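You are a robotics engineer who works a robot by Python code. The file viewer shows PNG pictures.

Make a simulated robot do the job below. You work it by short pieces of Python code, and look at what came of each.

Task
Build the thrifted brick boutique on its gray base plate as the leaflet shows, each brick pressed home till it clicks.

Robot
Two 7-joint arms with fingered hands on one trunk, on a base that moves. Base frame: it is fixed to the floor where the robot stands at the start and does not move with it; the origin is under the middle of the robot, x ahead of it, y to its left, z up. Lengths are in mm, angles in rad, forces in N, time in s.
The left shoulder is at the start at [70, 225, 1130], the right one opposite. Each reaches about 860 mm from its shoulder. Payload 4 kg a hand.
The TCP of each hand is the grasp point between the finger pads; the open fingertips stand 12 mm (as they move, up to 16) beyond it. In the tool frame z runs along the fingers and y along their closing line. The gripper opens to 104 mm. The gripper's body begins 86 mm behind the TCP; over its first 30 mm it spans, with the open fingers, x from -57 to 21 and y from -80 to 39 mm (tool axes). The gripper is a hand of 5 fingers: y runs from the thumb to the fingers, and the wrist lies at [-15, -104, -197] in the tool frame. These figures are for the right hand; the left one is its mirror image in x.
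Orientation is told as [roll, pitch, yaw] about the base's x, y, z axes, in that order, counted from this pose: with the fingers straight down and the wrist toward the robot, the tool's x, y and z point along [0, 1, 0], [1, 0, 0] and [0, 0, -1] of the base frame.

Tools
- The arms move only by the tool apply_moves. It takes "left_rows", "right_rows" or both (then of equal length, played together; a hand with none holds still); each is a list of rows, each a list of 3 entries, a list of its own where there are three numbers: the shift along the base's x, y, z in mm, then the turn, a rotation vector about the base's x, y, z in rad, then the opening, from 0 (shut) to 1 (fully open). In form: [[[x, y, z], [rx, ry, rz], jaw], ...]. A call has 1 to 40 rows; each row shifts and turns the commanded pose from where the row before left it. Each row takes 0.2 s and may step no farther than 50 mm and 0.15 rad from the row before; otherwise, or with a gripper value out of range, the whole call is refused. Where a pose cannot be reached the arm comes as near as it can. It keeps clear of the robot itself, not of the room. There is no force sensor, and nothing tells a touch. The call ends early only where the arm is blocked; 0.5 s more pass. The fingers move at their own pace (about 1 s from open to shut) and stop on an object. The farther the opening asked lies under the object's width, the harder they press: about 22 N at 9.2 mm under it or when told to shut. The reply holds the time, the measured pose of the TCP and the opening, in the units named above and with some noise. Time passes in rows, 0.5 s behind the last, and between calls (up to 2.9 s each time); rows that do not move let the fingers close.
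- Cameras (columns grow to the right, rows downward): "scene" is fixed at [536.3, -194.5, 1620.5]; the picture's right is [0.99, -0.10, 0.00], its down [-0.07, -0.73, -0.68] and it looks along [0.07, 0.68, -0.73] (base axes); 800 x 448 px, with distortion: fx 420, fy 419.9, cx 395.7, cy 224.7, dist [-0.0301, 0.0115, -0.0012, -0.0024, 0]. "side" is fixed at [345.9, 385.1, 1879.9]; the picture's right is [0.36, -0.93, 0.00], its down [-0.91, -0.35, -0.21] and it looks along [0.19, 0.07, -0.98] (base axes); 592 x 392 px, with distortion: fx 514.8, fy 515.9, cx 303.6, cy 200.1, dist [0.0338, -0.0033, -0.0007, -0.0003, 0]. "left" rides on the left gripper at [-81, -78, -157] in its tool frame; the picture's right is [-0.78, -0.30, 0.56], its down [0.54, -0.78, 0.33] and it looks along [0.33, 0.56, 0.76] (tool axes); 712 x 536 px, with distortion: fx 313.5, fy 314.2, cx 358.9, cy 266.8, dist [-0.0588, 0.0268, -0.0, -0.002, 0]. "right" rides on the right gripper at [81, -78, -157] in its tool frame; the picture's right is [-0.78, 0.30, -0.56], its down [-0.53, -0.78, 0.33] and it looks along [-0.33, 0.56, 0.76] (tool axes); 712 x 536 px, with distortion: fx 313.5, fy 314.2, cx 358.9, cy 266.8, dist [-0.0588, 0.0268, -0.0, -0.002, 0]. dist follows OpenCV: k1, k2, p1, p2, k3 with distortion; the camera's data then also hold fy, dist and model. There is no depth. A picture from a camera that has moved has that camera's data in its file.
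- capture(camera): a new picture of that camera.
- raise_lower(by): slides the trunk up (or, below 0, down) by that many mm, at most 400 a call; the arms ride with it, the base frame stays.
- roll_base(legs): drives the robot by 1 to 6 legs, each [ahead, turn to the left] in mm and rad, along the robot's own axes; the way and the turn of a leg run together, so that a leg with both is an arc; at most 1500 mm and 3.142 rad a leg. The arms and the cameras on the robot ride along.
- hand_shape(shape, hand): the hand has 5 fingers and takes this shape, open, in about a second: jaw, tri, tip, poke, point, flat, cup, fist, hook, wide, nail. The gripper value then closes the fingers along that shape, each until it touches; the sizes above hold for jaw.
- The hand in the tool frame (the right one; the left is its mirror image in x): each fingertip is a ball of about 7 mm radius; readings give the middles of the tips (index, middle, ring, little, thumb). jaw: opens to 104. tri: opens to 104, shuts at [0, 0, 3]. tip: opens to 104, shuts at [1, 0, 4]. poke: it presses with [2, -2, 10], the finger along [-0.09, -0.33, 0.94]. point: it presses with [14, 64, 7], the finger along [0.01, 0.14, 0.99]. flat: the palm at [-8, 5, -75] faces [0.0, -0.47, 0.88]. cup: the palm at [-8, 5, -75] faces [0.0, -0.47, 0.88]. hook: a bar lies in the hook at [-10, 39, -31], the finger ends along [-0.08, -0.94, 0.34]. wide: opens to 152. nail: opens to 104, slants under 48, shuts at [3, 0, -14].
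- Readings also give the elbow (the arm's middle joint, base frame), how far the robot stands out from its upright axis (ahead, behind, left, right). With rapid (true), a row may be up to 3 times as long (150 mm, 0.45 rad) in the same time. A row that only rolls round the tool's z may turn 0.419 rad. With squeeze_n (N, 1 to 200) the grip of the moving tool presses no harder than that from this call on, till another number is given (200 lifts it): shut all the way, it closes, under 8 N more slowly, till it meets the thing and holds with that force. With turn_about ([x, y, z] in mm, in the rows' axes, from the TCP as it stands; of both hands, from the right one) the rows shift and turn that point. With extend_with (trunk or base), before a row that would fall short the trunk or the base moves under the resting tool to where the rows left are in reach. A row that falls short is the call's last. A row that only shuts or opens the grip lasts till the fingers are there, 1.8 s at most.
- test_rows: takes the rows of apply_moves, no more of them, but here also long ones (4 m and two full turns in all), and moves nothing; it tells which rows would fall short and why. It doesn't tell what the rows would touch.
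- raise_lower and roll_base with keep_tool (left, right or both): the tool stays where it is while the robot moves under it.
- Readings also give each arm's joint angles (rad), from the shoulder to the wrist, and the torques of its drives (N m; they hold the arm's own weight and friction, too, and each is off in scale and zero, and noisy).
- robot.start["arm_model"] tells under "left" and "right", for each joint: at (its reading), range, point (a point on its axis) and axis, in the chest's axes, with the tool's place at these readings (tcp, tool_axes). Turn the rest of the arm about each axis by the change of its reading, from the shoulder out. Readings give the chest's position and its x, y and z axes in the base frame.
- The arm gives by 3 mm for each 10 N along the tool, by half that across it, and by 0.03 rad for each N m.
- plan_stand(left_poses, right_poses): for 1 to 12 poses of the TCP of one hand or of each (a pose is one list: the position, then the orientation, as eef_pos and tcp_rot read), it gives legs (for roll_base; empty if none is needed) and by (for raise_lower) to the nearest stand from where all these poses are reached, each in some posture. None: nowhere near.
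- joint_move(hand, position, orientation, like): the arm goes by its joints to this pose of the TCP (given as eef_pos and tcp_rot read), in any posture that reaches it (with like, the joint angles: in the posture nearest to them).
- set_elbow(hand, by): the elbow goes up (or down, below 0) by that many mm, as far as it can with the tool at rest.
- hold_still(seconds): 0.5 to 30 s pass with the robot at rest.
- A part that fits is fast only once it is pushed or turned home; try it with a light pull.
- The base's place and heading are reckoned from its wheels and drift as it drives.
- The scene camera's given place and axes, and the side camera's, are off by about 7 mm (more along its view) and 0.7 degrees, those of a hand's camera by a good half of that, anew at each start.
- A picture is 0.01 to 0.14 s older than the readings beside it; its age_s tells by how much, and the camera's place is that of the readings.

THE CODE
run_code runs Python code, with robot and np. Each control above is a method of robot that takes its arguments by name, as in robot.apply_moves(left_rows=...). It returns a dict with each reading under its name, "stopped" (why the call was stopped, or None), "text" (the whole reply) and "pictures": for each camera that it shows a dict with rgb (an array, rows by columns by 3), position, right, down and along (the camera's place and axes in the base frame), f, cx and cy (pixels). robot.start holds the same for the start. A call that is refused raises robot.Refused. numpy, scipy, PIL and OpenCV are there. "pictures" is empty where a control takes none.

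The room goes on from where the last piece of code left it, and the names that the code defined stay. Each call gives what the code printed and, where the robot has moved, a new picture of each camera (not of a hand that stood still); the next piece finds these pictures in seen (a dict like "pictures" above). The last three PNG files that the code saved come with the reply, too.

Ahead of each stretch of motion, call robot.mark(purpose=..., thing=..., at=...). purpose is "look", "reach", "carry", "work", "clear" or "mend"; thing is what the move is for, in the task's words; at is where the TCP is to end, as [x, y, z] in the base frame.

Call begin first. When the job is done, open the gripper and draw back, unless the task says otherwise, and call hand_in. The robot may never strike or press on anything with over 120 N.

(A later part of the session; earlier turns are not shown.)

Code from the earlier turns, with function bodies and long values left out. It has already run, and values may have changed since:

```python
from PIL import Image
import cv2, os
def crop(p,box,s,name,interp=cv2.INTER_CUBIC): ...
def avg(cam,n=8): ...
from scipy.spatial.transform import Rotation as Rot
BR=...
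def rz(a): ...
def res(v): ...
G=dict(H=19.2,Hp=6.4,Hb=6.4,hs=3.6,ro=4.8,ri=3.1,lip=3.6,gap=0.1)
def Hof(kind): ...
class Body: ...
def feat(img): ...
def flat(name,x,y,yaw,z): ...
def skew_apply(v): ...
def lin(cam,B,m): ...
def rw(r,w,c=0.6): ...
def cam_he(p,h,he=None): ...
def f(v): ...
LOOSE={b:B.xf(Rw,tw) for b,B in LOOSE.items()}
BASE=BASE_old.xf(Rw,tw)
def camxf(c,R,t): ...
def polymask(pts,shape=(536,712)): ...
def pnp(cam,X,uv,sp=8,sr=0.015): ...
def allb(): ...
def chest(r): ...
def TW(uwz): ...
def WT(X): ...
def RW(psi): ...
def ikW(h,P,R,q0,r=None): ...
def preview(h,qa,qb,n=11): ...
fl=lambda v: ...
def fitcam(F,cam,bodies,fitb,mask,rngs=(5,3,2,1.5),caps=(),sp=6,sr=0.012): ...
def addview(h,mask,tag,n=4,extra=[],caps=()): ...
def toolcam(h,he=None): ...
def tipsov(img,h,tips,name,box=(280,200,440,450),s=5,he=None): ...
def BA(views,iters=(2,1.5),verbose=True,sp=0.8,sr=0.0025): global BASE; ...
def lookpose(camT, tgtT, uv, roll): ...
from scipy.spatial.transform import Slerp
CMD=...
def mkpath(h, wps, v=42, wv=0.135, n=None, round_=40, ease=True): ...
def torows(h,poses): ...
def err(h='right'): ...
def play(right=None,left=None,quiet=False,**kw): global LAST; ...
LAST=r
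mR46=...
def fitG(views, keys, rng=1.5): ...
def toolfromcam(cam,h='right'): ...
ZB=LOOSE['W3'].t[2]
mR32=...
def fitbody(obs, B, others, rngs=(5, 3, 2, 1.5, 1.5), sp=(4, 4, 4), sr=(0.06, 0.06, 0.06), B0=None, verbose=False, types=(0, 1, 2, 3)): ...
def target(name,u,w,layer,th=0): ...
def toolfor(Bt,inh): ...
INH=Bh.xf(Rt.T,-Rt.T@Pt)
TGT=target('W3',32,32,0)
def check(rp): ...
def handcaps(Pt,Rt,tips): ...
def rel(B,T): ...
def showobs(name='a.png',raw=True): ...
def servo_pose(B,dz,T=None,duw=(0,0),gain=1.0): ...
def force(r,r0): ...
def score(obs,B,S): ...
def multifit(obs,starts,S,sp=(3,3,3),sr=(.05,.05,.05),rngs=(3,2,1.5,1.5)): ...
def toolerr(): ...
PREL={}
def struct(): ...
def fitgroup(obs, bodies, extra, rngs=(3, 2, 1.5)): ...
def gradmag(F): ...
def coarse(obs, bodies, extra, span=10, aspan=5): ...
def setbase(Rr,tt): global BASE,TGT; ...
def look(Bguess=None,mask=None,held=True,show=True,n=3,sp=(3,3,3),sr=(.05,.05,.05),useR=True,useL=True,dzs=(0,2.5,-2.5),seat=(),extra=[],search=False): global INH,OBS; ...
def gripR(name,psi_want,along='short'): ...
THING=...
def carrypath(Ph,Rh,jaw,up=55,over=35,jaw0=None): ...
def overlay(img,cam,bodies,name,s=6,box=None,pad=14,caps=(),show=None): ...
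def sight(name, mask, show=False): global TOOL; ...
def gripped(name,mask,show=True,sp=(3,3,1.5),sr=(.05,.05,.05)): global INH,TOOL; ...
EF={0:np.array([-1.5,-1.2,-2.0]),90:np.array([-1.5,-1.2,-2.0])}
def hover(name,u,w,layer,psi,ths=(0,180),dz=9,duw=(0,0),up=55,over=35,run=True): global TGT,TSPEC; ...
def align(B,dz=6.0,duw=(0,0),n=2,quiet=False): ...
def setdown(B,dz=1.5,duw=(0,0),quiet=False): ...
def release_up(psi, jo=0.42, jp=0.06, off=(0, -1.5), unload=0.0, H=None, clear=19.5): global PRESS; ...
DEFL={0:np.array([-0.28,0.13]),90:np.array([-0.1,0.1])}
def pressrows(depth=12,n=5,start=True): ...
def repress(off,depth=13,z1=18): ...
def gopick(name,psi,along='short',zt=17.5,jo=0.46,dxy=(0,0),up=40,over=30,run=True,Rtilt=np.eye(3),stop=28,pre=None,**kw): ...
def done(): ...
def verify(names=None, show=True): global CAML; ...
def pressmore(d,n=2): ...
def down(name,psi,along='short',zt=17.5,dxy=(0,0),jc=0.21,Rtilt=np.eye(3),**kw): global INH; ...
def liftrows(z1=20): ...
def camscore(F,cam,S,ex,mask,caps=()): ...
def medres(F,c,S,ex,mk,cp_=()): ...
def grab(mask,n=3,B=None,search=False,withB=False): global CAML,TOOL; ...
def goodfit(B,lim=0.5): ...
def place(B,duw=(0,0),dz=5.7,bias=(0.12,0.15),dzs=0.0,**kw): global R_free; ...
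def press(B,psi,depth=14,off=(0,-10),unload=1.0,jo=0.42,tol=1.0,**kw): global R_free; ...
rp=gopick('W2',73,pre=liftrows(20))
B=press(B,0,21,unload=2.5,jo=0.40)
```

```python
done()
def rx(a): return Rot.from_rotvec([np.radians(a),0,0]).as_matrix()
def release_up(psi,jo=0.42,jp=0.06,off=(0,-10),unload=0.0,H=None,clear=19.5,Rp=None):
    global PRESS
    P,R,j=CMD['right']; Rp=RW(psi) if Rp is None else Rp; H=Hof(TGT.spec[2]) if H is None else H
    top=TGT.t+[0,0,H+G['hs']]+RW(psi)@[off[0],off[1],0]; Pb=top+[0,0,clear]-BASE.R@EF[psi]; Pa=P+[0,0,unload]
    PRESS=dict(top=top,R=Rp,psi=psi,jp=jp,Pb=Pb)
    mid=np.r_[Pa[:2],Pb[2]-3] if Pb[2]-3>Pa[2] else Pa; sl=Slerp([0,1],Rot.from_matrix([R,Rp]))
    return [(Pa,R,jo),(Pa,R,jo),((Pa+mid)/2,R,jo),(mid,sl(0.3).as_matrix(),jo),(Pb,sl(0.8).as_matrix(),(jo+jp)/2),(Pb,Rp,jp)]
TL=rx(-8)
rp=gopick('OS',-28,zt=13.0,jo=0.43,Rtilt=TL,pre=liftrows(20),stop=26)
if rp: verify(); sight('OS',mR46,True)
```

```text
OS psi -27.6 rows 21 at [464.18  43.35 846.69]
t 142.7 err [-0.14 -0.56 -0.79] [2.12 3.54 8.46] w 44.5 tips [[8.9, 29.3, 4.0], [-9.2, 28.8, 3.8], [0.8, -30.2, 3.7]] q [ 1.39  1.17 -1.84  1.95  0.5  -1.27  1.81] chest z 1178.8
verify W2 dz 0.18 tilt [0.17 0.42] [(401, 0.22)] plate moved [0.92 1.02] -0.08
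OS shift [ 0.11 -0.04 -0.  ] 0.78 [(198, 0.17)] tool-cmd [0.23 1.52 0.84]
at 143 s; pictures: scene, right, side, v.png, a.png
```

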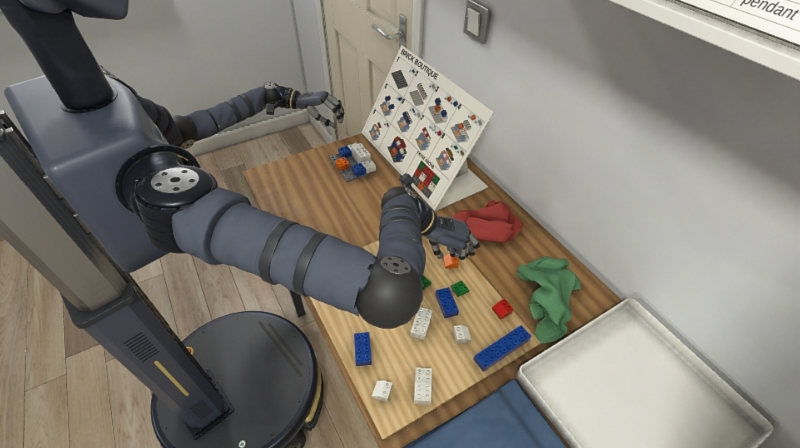

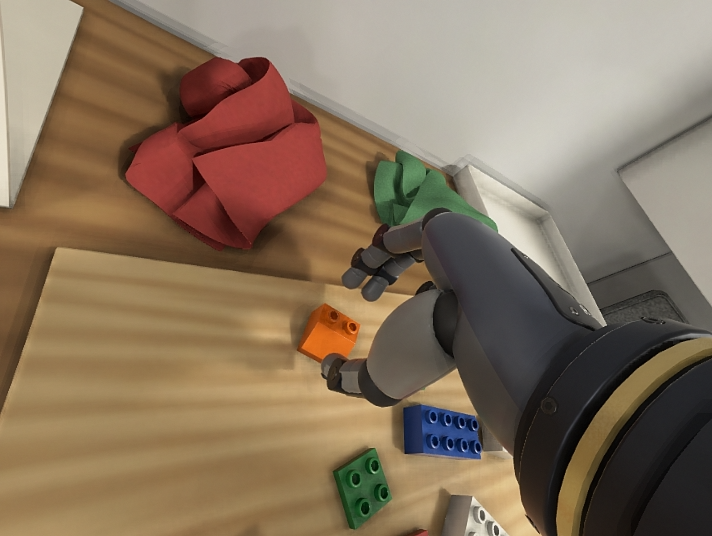

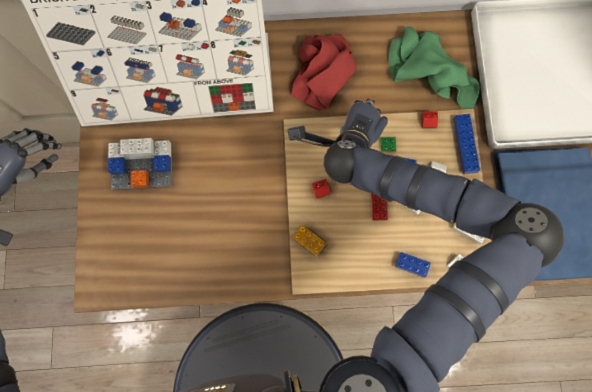

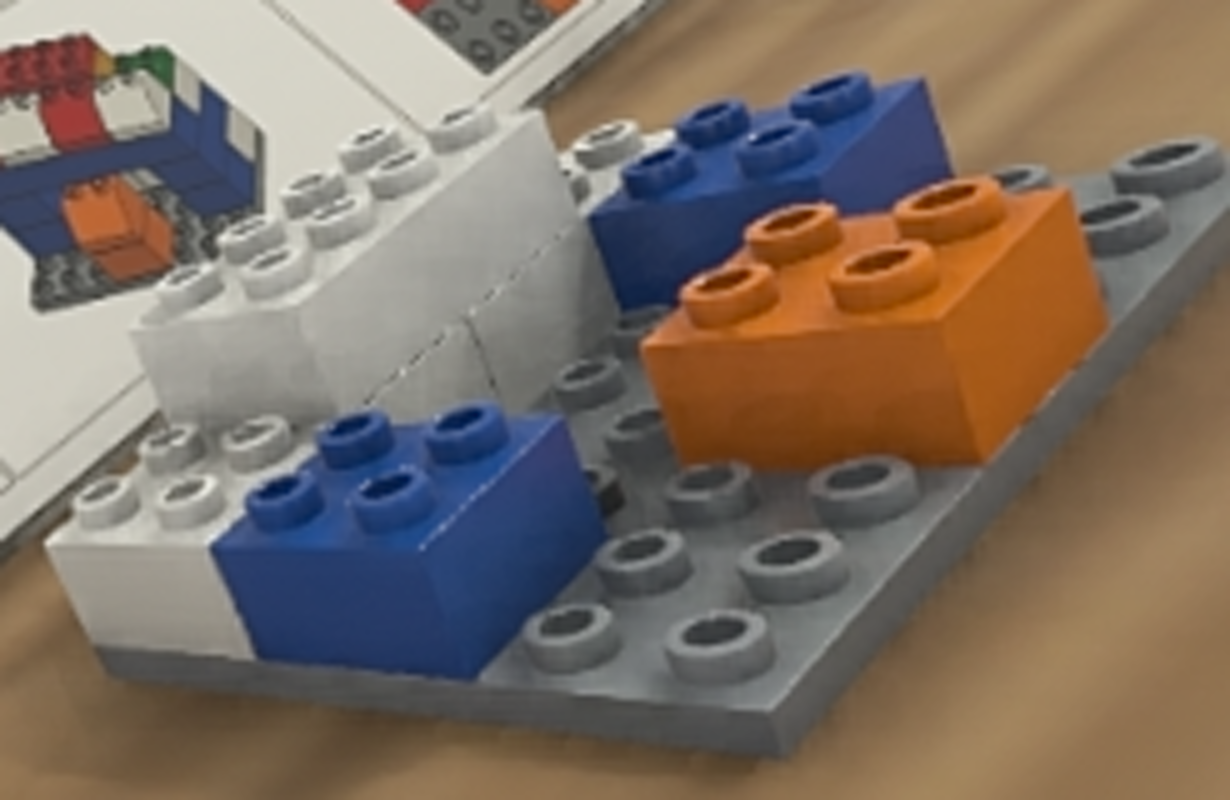

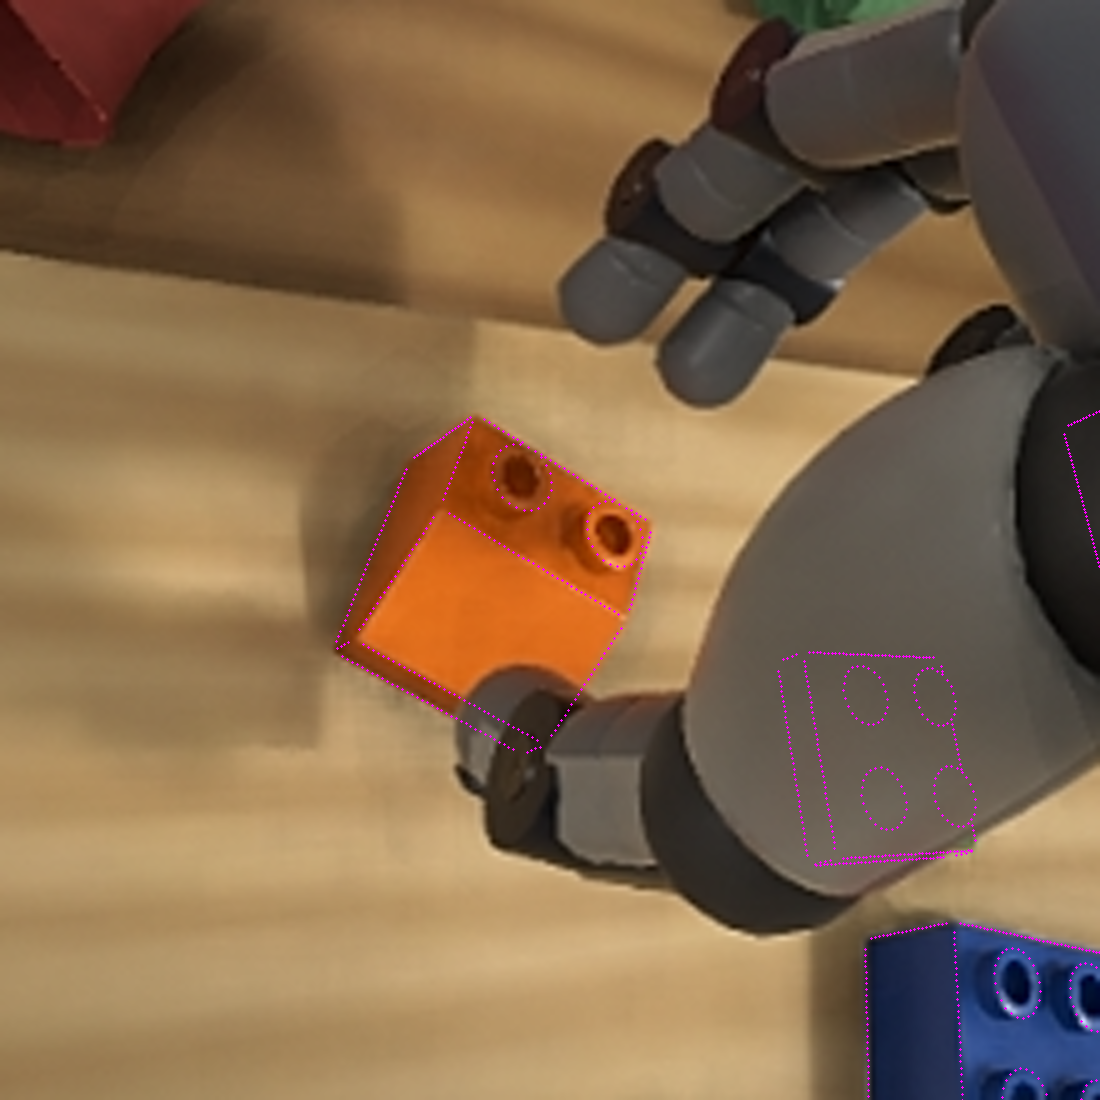

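```python
R_free=LAST
if down('OS',-28,zt=13.0,jc=0.22,Rtilt=TL): print(force(LAST,R_free)); gripped('OS',mR32); print(TOOL[0][2]-ZB)
```

```text
t 144.8 err [-0.12  1.59  4.62] [4.07 3.51 3.21] w 28.2 tips [[8.9, 21.2, 3.0], [-9.3, 19.9, 2.5], [0.0, -19.4, 2.2]] q [ 1.34  1.15 -1.85  1.91  0.46 -1.23  1.85] chest z 1177.4
[ 0.49 -1.6  -5.02]
gripped OS t=[-2.5   0.07 16.7 ] rpy=[ 173.19    0.42 -178.56] [(130, 0.16)] lift -0.24 tilt [0.92 0.14]
16.312514463031448
at 145 s; pictures: scene, right, side, a.png
```

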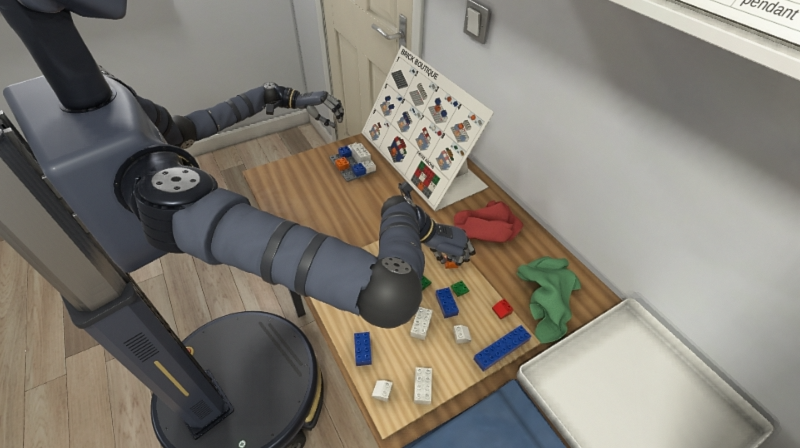

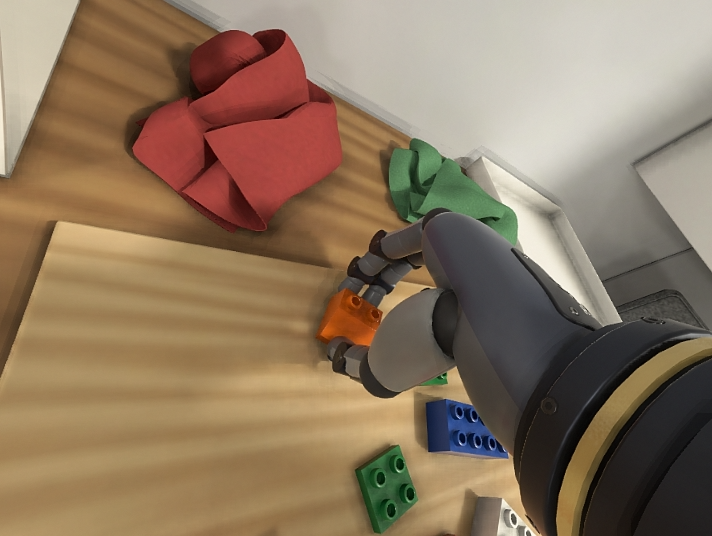

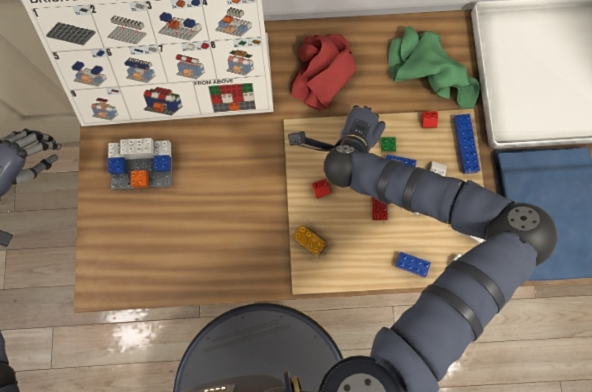

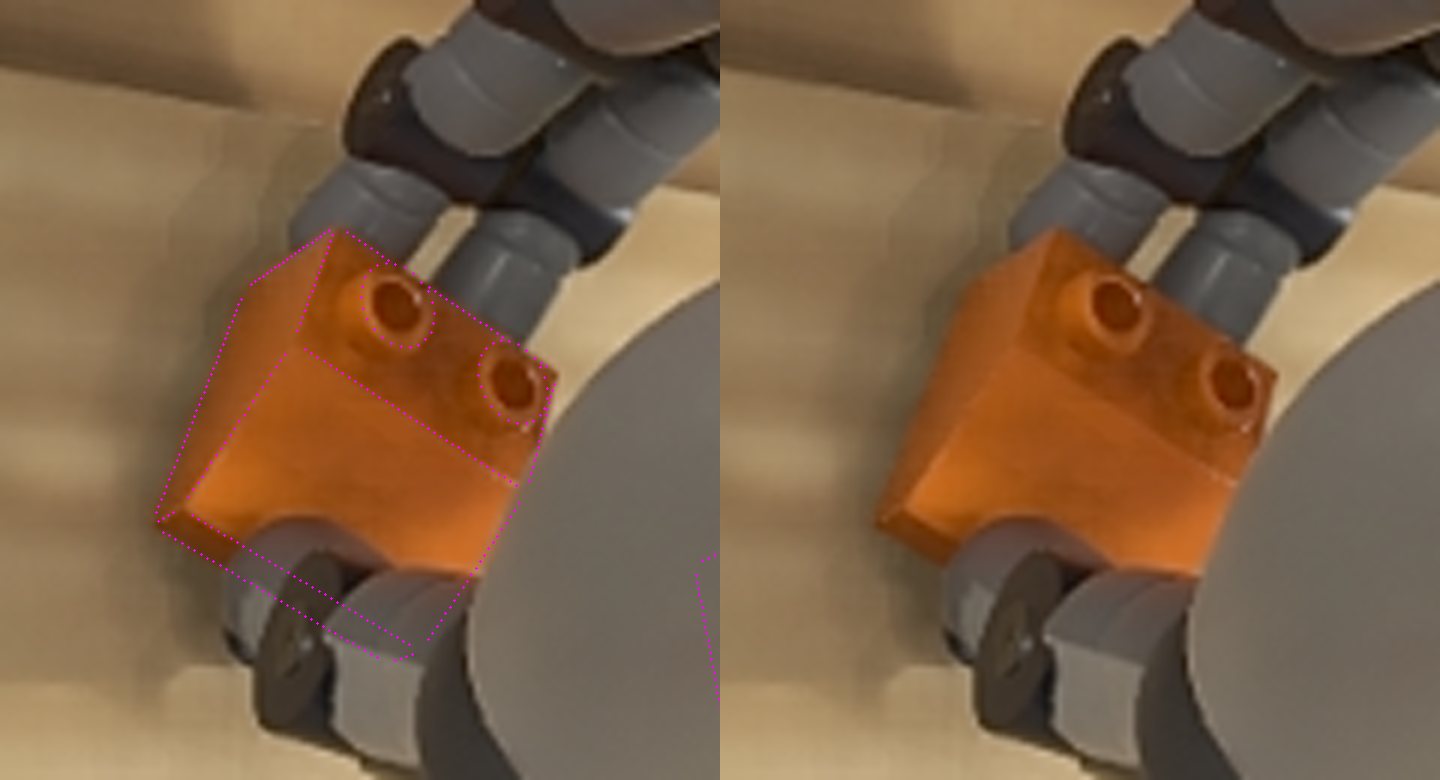

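```python
Bn=gripped('OS',mR32,show=False); LOOSE['OS']=Body('OS',rz(np.radians(Bn.ang()[2])),np.r_[Bn.t[:2],ZB])
TL=rx(-1.5); Rg,ps=gripR('OS',-28); Rg=Rg@TL; Pg=LOOSE['OS'].t+[0,0,11.0]-np.array([0.2,1.0,0.3])
P,R,j=CMD['right']
robot.mark(purpose='mend',thing='orange slope brick',at=fl(Pg))
play(right=[(P+[0,0,3.5],R,0.42),(P+[0,0,3.5],R,0.42),(Pg+[0,0,3],Rg,0.42),(Pg,Rg,0.42)]); print(force(LAST,R_free)); sight('OS',mR46,True); print(TOOL[0][2]-ZB)
play(right=[(Pg,Rg,0.25)]); print(force(LAST,R_free)); Bn=gripped('OS',mR32); print(TOOL[0][2]-ZB)
def tipsin(B): return [(B.R.T@(TOOL[0]+TOOL[1]@np.array(LAST['right_fingertips'][i])-B.t)).round(1).tolist() for i in (0,1,4)]
print(tipsin(Bn))
```

```text
gripped OS t=[-2.48  0.18 16.64] rpy=[ 172.81    0.75 -178.63] [(127, 0.18)] lift -0.23 tilt [ 0.55 -0.2 ]
t 148.6 err [2.77 1.99 3.21] [ 5.95 -1.13 -0.3 ] w 42.4 tips [[8.6, 28.5, 4.0], [-8.1, 29.3, 4.2], [-0.2, -27.4, 2.0]] q [ 1.36  1.15 -1.82  1.85  0.62 -1.19  1.76] chest z 1179.0
[-1.03 -3.86 -2.82]
OS shift [ 0.63 -0.26 -0.  ] -0.21 [(176, 0.24)] tool-cmd [1.06 1.76 1.78]
12.477290029498704
t 150.1 err [-1.03  1.59  2.81] [4.16 2.97 1.64] w 27.3 tips [[7.6, 19.3, 3.5], [-8.7, 18.5, 2.7], [-0.3, -22.7, 3.5]] q [ 1.36  1.15 -1.82  1.85  0.62 -1.19  1.75] chest z 1178.9
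[ 0.98 -0.21 -3.81]
gripped OS t=[-1.71 -1.15 14.99] rpy=[ 178.76    0.35 -175.85] [(134, 0.13)] lift -0.92 tilt [-0.01  0.17]
14.098320928953854
[[-10.7, 19.5, 12.0], [5.6, 19.8, 12.7], [0.2, -21.8, 11.0]]
at 150 s; pictures: scene, right, side, a.png
```

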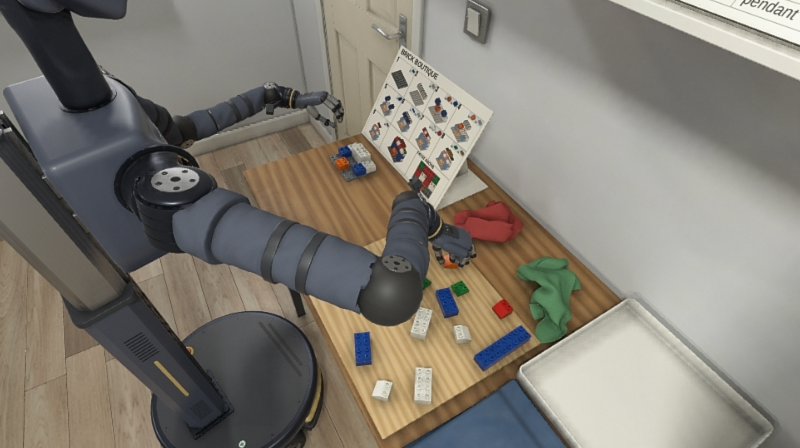

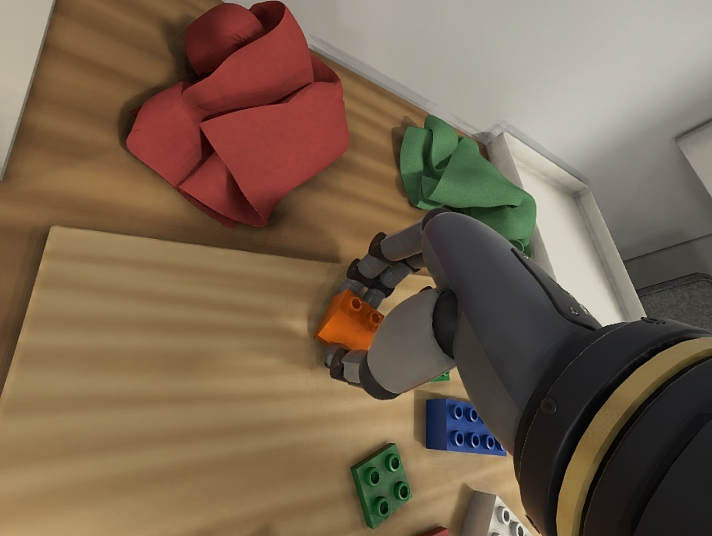

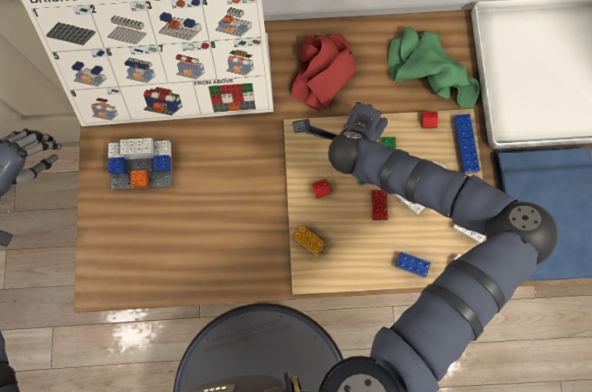

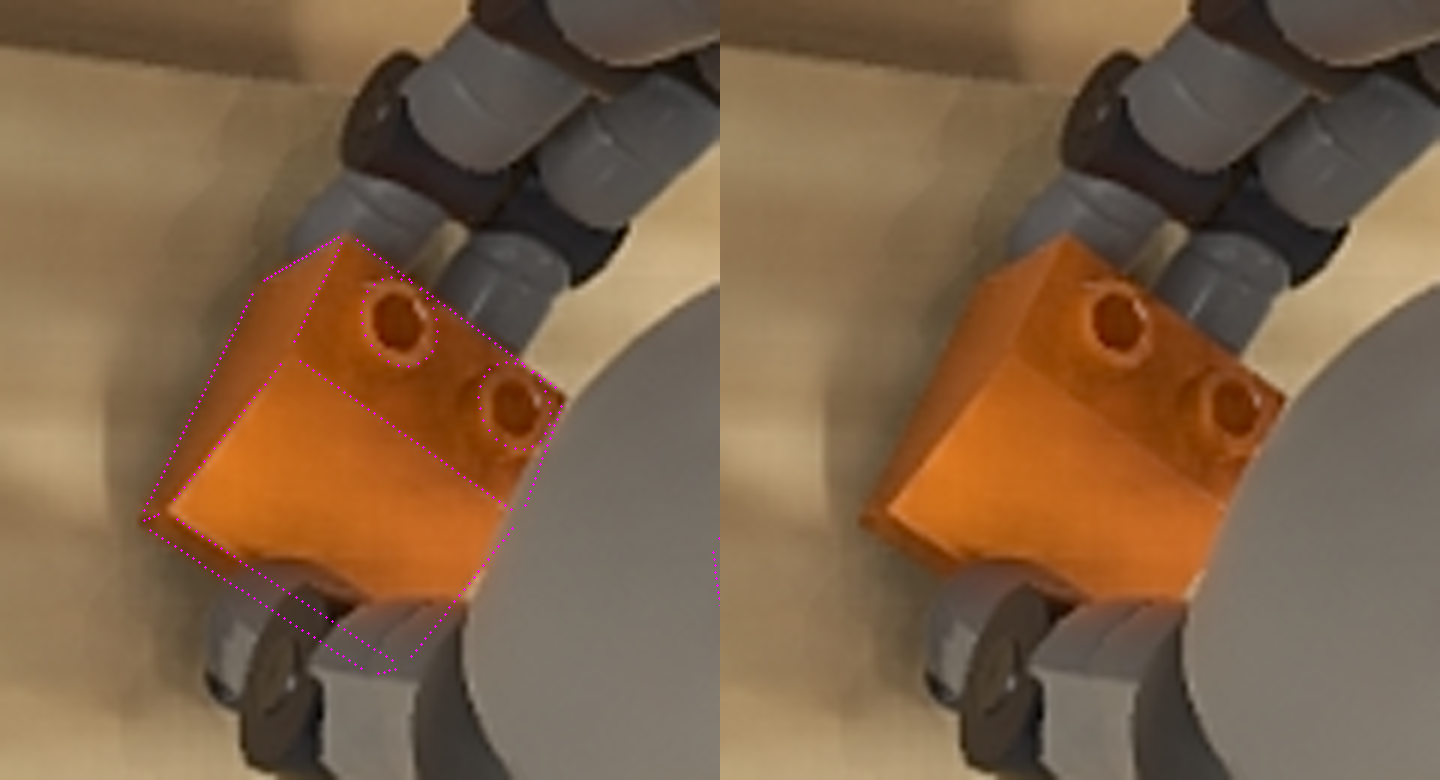

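```python
robot.mark(purpose='carry',thing='orange slope brick',at=fl(BASE.w([0,-32,6.4+19.2+14])))
P,R,j=CMD['right']; play(right=[(P+[0,0,4],R,j),(P+[0,0,8],R,j),(P+[0,0,13],R,j)])
def held(name,mask,sp=(3,3,3),sr=(.15,.15,.1),starts=None,show=True):
    global INH,TOOL
    o=avg('right',3); F=feat(o['f32']); bl=[b for b in LOOSE.values() if b.name!=name]
    Pt,Rt=toolfromcam(cam_he(o,'right')); B=INH.xf(Rt,Pt)
    cam=fitcam(F,cam_he(o,'right'),bl+[B],bl,mask,(3,2,1.5),sp=1.5,sr=0.004); Pt,Rt=TOOL=toolfromcam(cam); B=INH.xf(Rt,Pt)
    st_=[B]+[B.moved(np.array([0,0,-abs(a)*0.2]),Rt[:,0]*np.radians(a)) for a in (-16,-8,8,16)]+([LOOSE[name]] if name in LOOSE else [])
    B=multifit([(F,cam,mask,())],st_,bl,sp,sr,rngs=(4,3,2,1.5,1.5)); INH=B.xf(Rt.T,-Rt.T@Pt)
    print('held',INH,B.q,'lift',round(B.t[2]-ZB,2),'tilt',B.ang()[:2],'tips',tipsin(B))
    if show:
        a=overlay(255*(o['f32']/255)**.8,cam,bl+[B],None,6,(290,250,410,380)); b=cv2.resize((255*(o['f32']/255)**.8)[250:380,290:410].astype(np.uint8),None,fx=6,fy=6,interpolation=cv2.INTER_CUBIC); Image.fromarray(np.hstack([a,b])).save('a.png')
    return B
Bn=held('OS',mR32)
```

```text
t 151.2 err [-0.03  0.19 -0.59] [-0.04 -0.82 -0.45] w 25.0 tips [[8.9, 17.4, 2.0], [-8.8, 14.9, 2.9], [0.0, -20.2, 2.0]] q [ 1.37  1.16 -1.81  1.87  0.64 -1.21  1.74] chest z 1179.0
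held OS t=[-0.96 -2.15 18.02] rpy=[-164.71    0.47 -174.73] [(174, 0.2)] lift 4.91 tilt [16.73 -0.03] tips [[-11.5, 22.2, 10.6], [6.4, 21.0, 9.9], [0.8, -13.2, 20.2]]
at 151 s; pictures: scene, right, side, a.png
```

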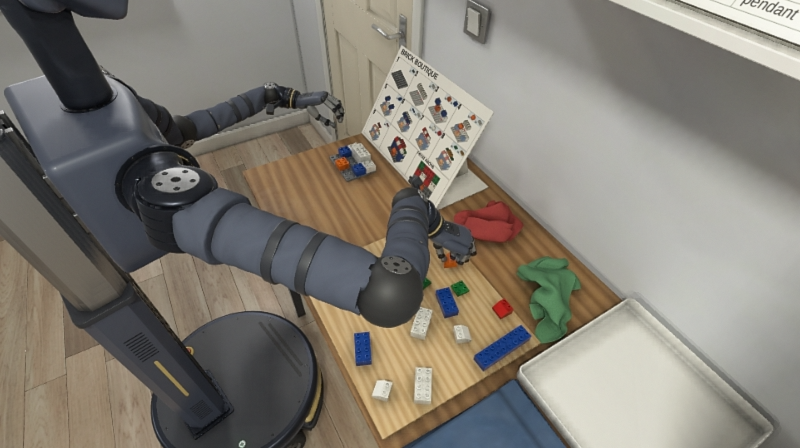

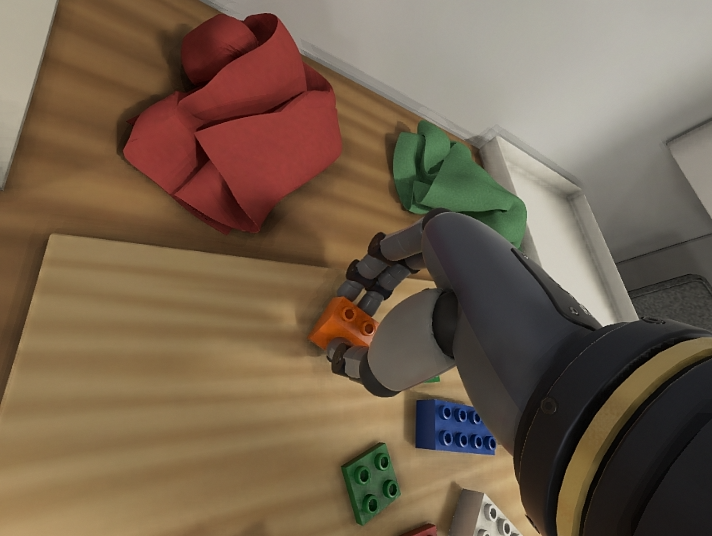

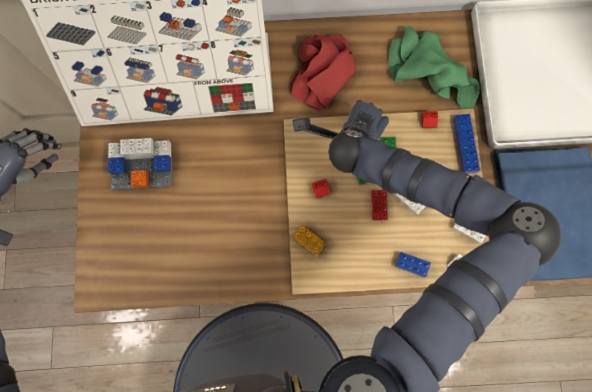

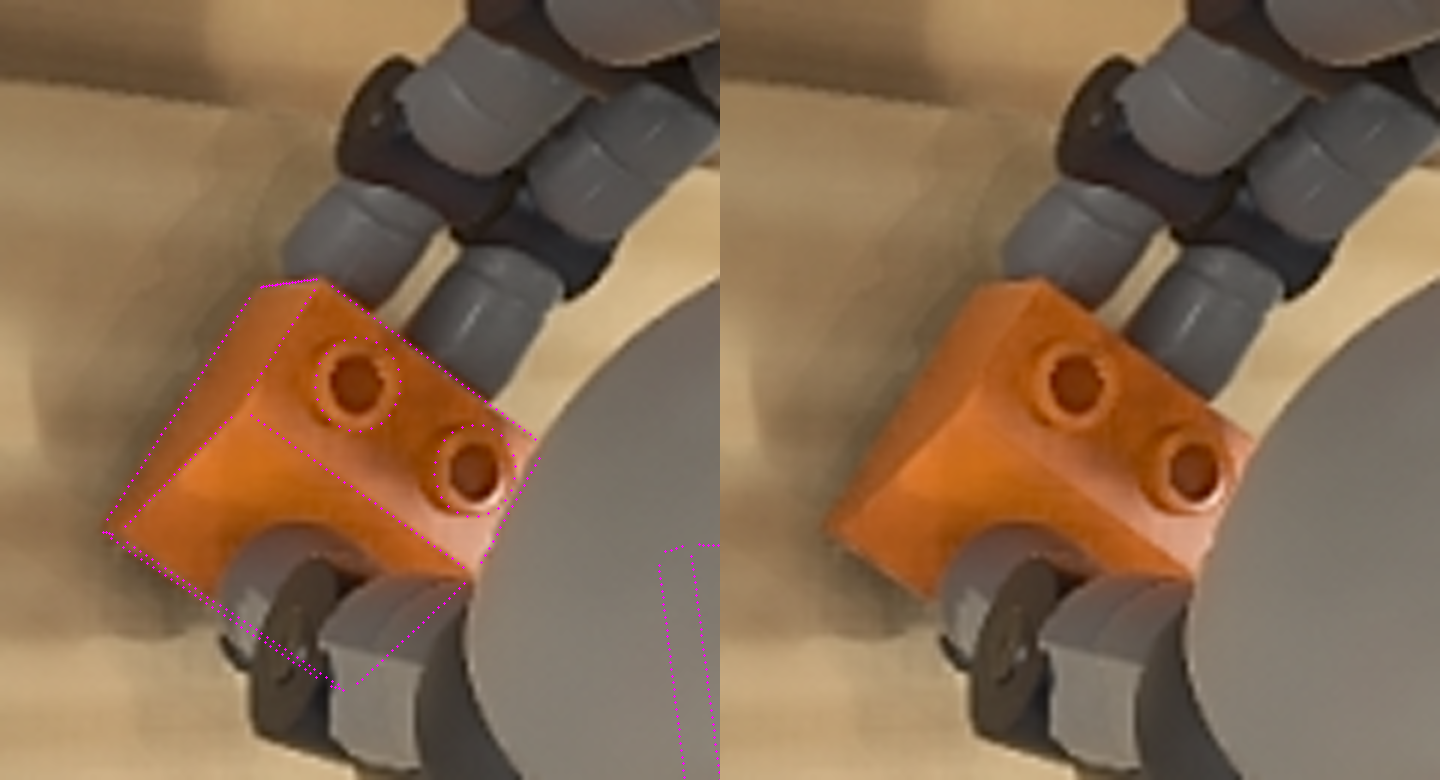

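```python
robot.mark(purpose='mend',thing='orange slope brick',at=fl(LOOSE['OS'].t+[0,0,12]))
P,R,j=CMD['right']
play(right=[(P-[0,0,4],R,j),(P-[0,0,8],R,j),(P-[0,0,9],R,0.33),(P-[0,0,9],R,0.44),(P-[0,0,9],R,0.44),(P+[0,0,8],R,0.44),(P+[0,0,24],R@rx(1.5),0.44)])
r=robot.hand_shape(shape='nail',hand='right'); LAST=r; CMD['right'][2]=1.0; print(r['right_fingertips'],r['right_gripper_width'])
P,R,j=CMD['right']; play(right=[(P,R,0.41)]); print(LAST['right_fingertips'])
p=avg('right',3); crop(p,(280,200,470,430),5,'a.png')
```

```text
t 153.8 err [-0.73  1.79 -0.99] [ 4.15  2.78 -2.46] w 47.3 tips [[9.4, 30.4, 4.4], [-8.3, 30.8, 3.9], [-0.1, -31.6, 3.0]] q [ 1.41  1.18 -1.79  1.89  0.71 -1.24  1.68] chest z 1182.8
[[0.7, 58.2, 1.7], [-8.5, -4.4, -41.5], [-25.2, -6.9, -55.6], [-37.0, -8.2, -61.6], [-0.1, -59.2, 1.6]] 92.7
t 156.3 err [-0.13  0.69  0.11] [ 4.05  0.79 -2.46] w 43.3 tips [[0.9, 29.6, -14.1], [-8.8, -4.2, -47.0], [0.9, -30.0, -14.8]] q [ 1.41  1.18 -1.79  1.89  0.71 -1.24  1.68] chest z 1182.8
[[0.9, 29.6, -14.1], [-8.8, -4.2, -47.0], [-25.2, -6.9, -55.6], [-37.0, -8.2, -61.6], [0.9, -30.0, -14.8]]
at 156 s; pictures: scene, right, side, a.png
```

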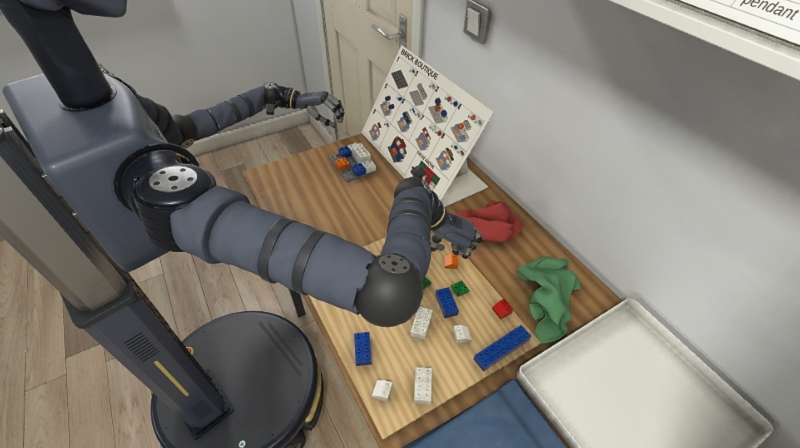

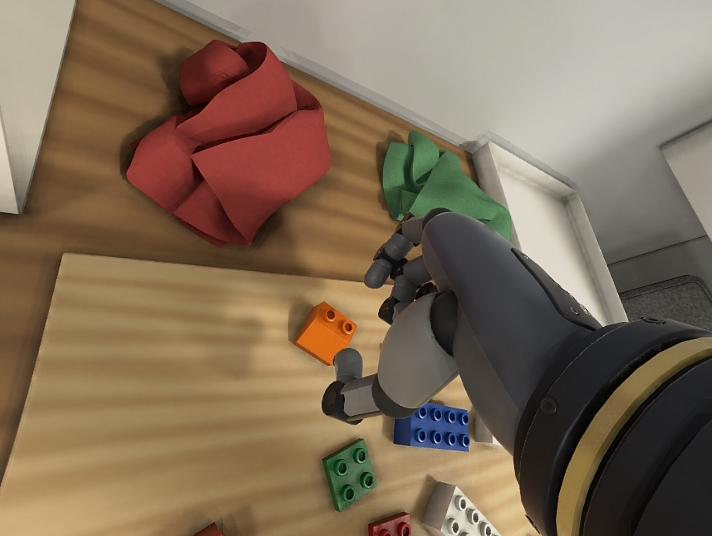

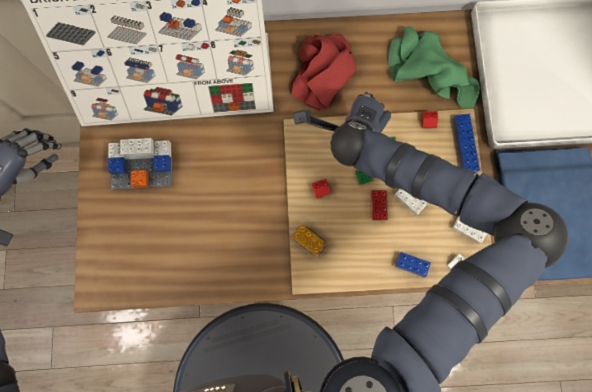

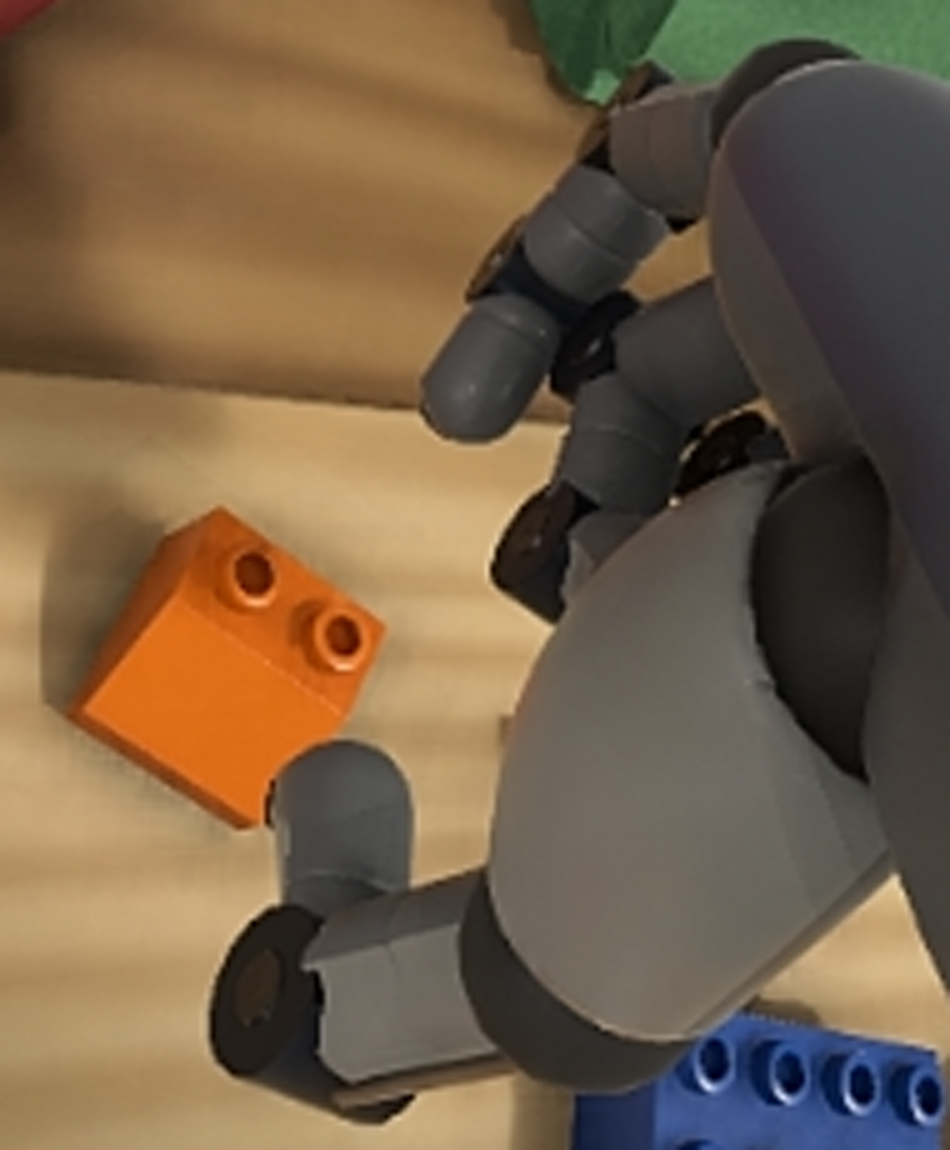

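```python
import inspect
print(G); print(BR); print(THING); print(PREL); print(EF,DEFL); print(CMD); print(LOOSE)
print({k:v for k,v in LAST.items() if k.startswith('right')})
o=avg('right',3); Image.fromarray(np.clip(255*(o['f32']/255)**.8,0,255).astype(np.uint8)).resize((1424,1072),Image.BICUBIC).save('r.png')
o=avg('left',3); Image.fromarray(np.clip(255*(o['f32']/255)**.8,0,255).astype(np.uint8)).resize((1424,1072),Image.BICUBIC).save('l.png')
o=avg('scene',3); Image.fromarray(np.clip(255*(o['f32']/255)**.8,0,255).astype(np.uint8)).resize((1600,896),Image.BICUBIC).save('s.png')
```

```text
{'H': 19.2, 'Hp': 6.4, 'Hb': 6.4, 'hs': 4.5, 'ro': 4.7, 'ri': 2.75, 'lip': 6.2, 'gap': 0.12}
{'W1': (4, 2, 'b'), 'W2': (4, 2, 'b'), 'W3': (4, 2, 'b'), 'W4': (4, 2, 'b'), 'W5': (4, 2, 'b'), 'B4a': (4, 2, 'b'), 'B4b': (4, 2, 'b'), 'B8': (8, 2, 'b'), 'B2a': (2, 2, 'b'), 'B2b': (2, 2, 'b'), 'O2': (2, 2, 'b'), 'Y': (4, 2, 'b'), 'OS': (2, 2, 's'), 'RSa': (2, 2, 's'), 'RSb': (2, 2, 's'), 'WSa': (2, 2, 's'), 'WSb': (2, 2, 's'), 'Ga': (2, 2, 'p'), 'Gb': (2, 2, 'p'), 'RP': (4, 2, 'p'), 'BASE': (8, 6, 'base')}
{'W1': 'white 2x4 brick', 'W2': 'white 2x4 brick', 'W3': 'white 2x4 brick', 'W4': 'white 2x4 brick', 'W5': 'white 2x4 brick', 'B4a': 'blue 2x4 brick', 'B4b': 'blue 2x4 brick', 'B8': 'blue 2x8 brick', 'B2a': 'blue 2x2 brick', 'B2b': 'blue 2x2 brick', 'O2': 'orange 2x2 brick', 'Y': 'yellow 2x4 brick', 'OS': 'orange slope brick', 'RSa': 'red slope brick', 'RSb': 'red slope brick', 'WSa': 'white slope brick', 'WSb': 'white slope brick', 'Ga': 'green 2x2 plate', 'Gb': 'green 2x2 plate', 'RP': 'red 2x4 plate'}
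{'W3': (32, 32, 0, 0), 'W1': (-32, 32, 0, 0), 'B2a': (48, 0, 0, 180), 'B2b': (-48, 0, 0, 90), 'O2': (0, -32, 0, 0), 'W2': (0, 32, 1, 0)}
{0: array([-2. , -1.3, -1.7]), 90: array([-2.8, -1.5, -1. ])} {0: array([-0.3,  0.1]), 90: array([-0.22,  0.1 ])}
{'right': [array([733.33, 422.11, 855.39]), array([[ 0.05,  1.  , -0.  ],
       [ 1.  , -0.05,  0.  ],
       [ 0.  ,  0.  , -1.  ]]), 0.41], 'left': [array([454.35, 989.22, 846.96]), array([[ 0.2 ,  0.74,  0.65],
       [ 0.97, -0.06, -0.24],
       [-0.14,  0.67, -0.73]]), 0.15]}
{'W4': W4 t=[640.03 261.2  807.69] rpy=[ 0.   0.  68.2], 'W5': W5 t=[626.4  125.27 807.69] rpy=[ 0.    0.   80.77], 'B4a': B4a t=[512.2  211.91 807.69] rpy=[ 0.    0.   91.56], 'B4b': B4b t=[702.48 307.95 807.69] rpy=[  0.     0.   100.57], 'B8': B8 t=[801.14 190.76 807.69] rpy=[ 0.   0.  27.8], 'Y': Y t=[479.7  428.36 807.69] rpy=[ 0.    0.   73.87], 'OS': OS t=[734.15 422.84 807.69] rpy=[ -0.    -0.   -93.16], 'RSa': RSa t=[592.11 446.01 807.69] rpy=[  0.     0.   -48.28], 'RSb': RSb t=[823.9  281.69 807.69] rpy=[  0.     0.   -66.54], 'WSa': WSa t=[723.7  228.7  807.69] rpy=[ 0.    0.   93.31], 'WSb': WSb t=[547.31 123.16 807.69] rpy=[   0.      0.   -111.64], 'Ga': Ga t=[654.33 370.29 807.69] rpy=[ 0.    0.   38.56], 'Gb': Gb t=[739.92 346.53 807.69] rpy=[ 0.   0.  22.5], 'RP': RP t=[605.41 318.   807.69] rpy=[ 0.    0.   22.27]}
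{'right_eef_pos': [733.2, 422.8, 855.5], 'right_tcp_rot': [0.004, 0.001, -0.054], 'right_gripper_width': 43.3, 'right_shape': 'nail', 'right_fingertips': [[0.9, 29.6, -14.1], [-8.8, -4.2, -47.0], [-25.2, -6.9, -55.6], [-37.0, -8.2, -61.6], [0.9, -30.0, -14.8]], 'right_joint angles': [1.412, 1.178, -1.787, 1.887, 0.71, -1.237, 1.679], 'right_joint torques': [11.7, 1.55, 7.16, 0.09, -0.77, -0.15, -0.01], 'right_elbow': [560.0, 128.7, 1155.5], "right joints allow a turn about the tool's z of": [1.92, -0.873]}
at 156 s; pictures: r.png, l.png, s.png
```

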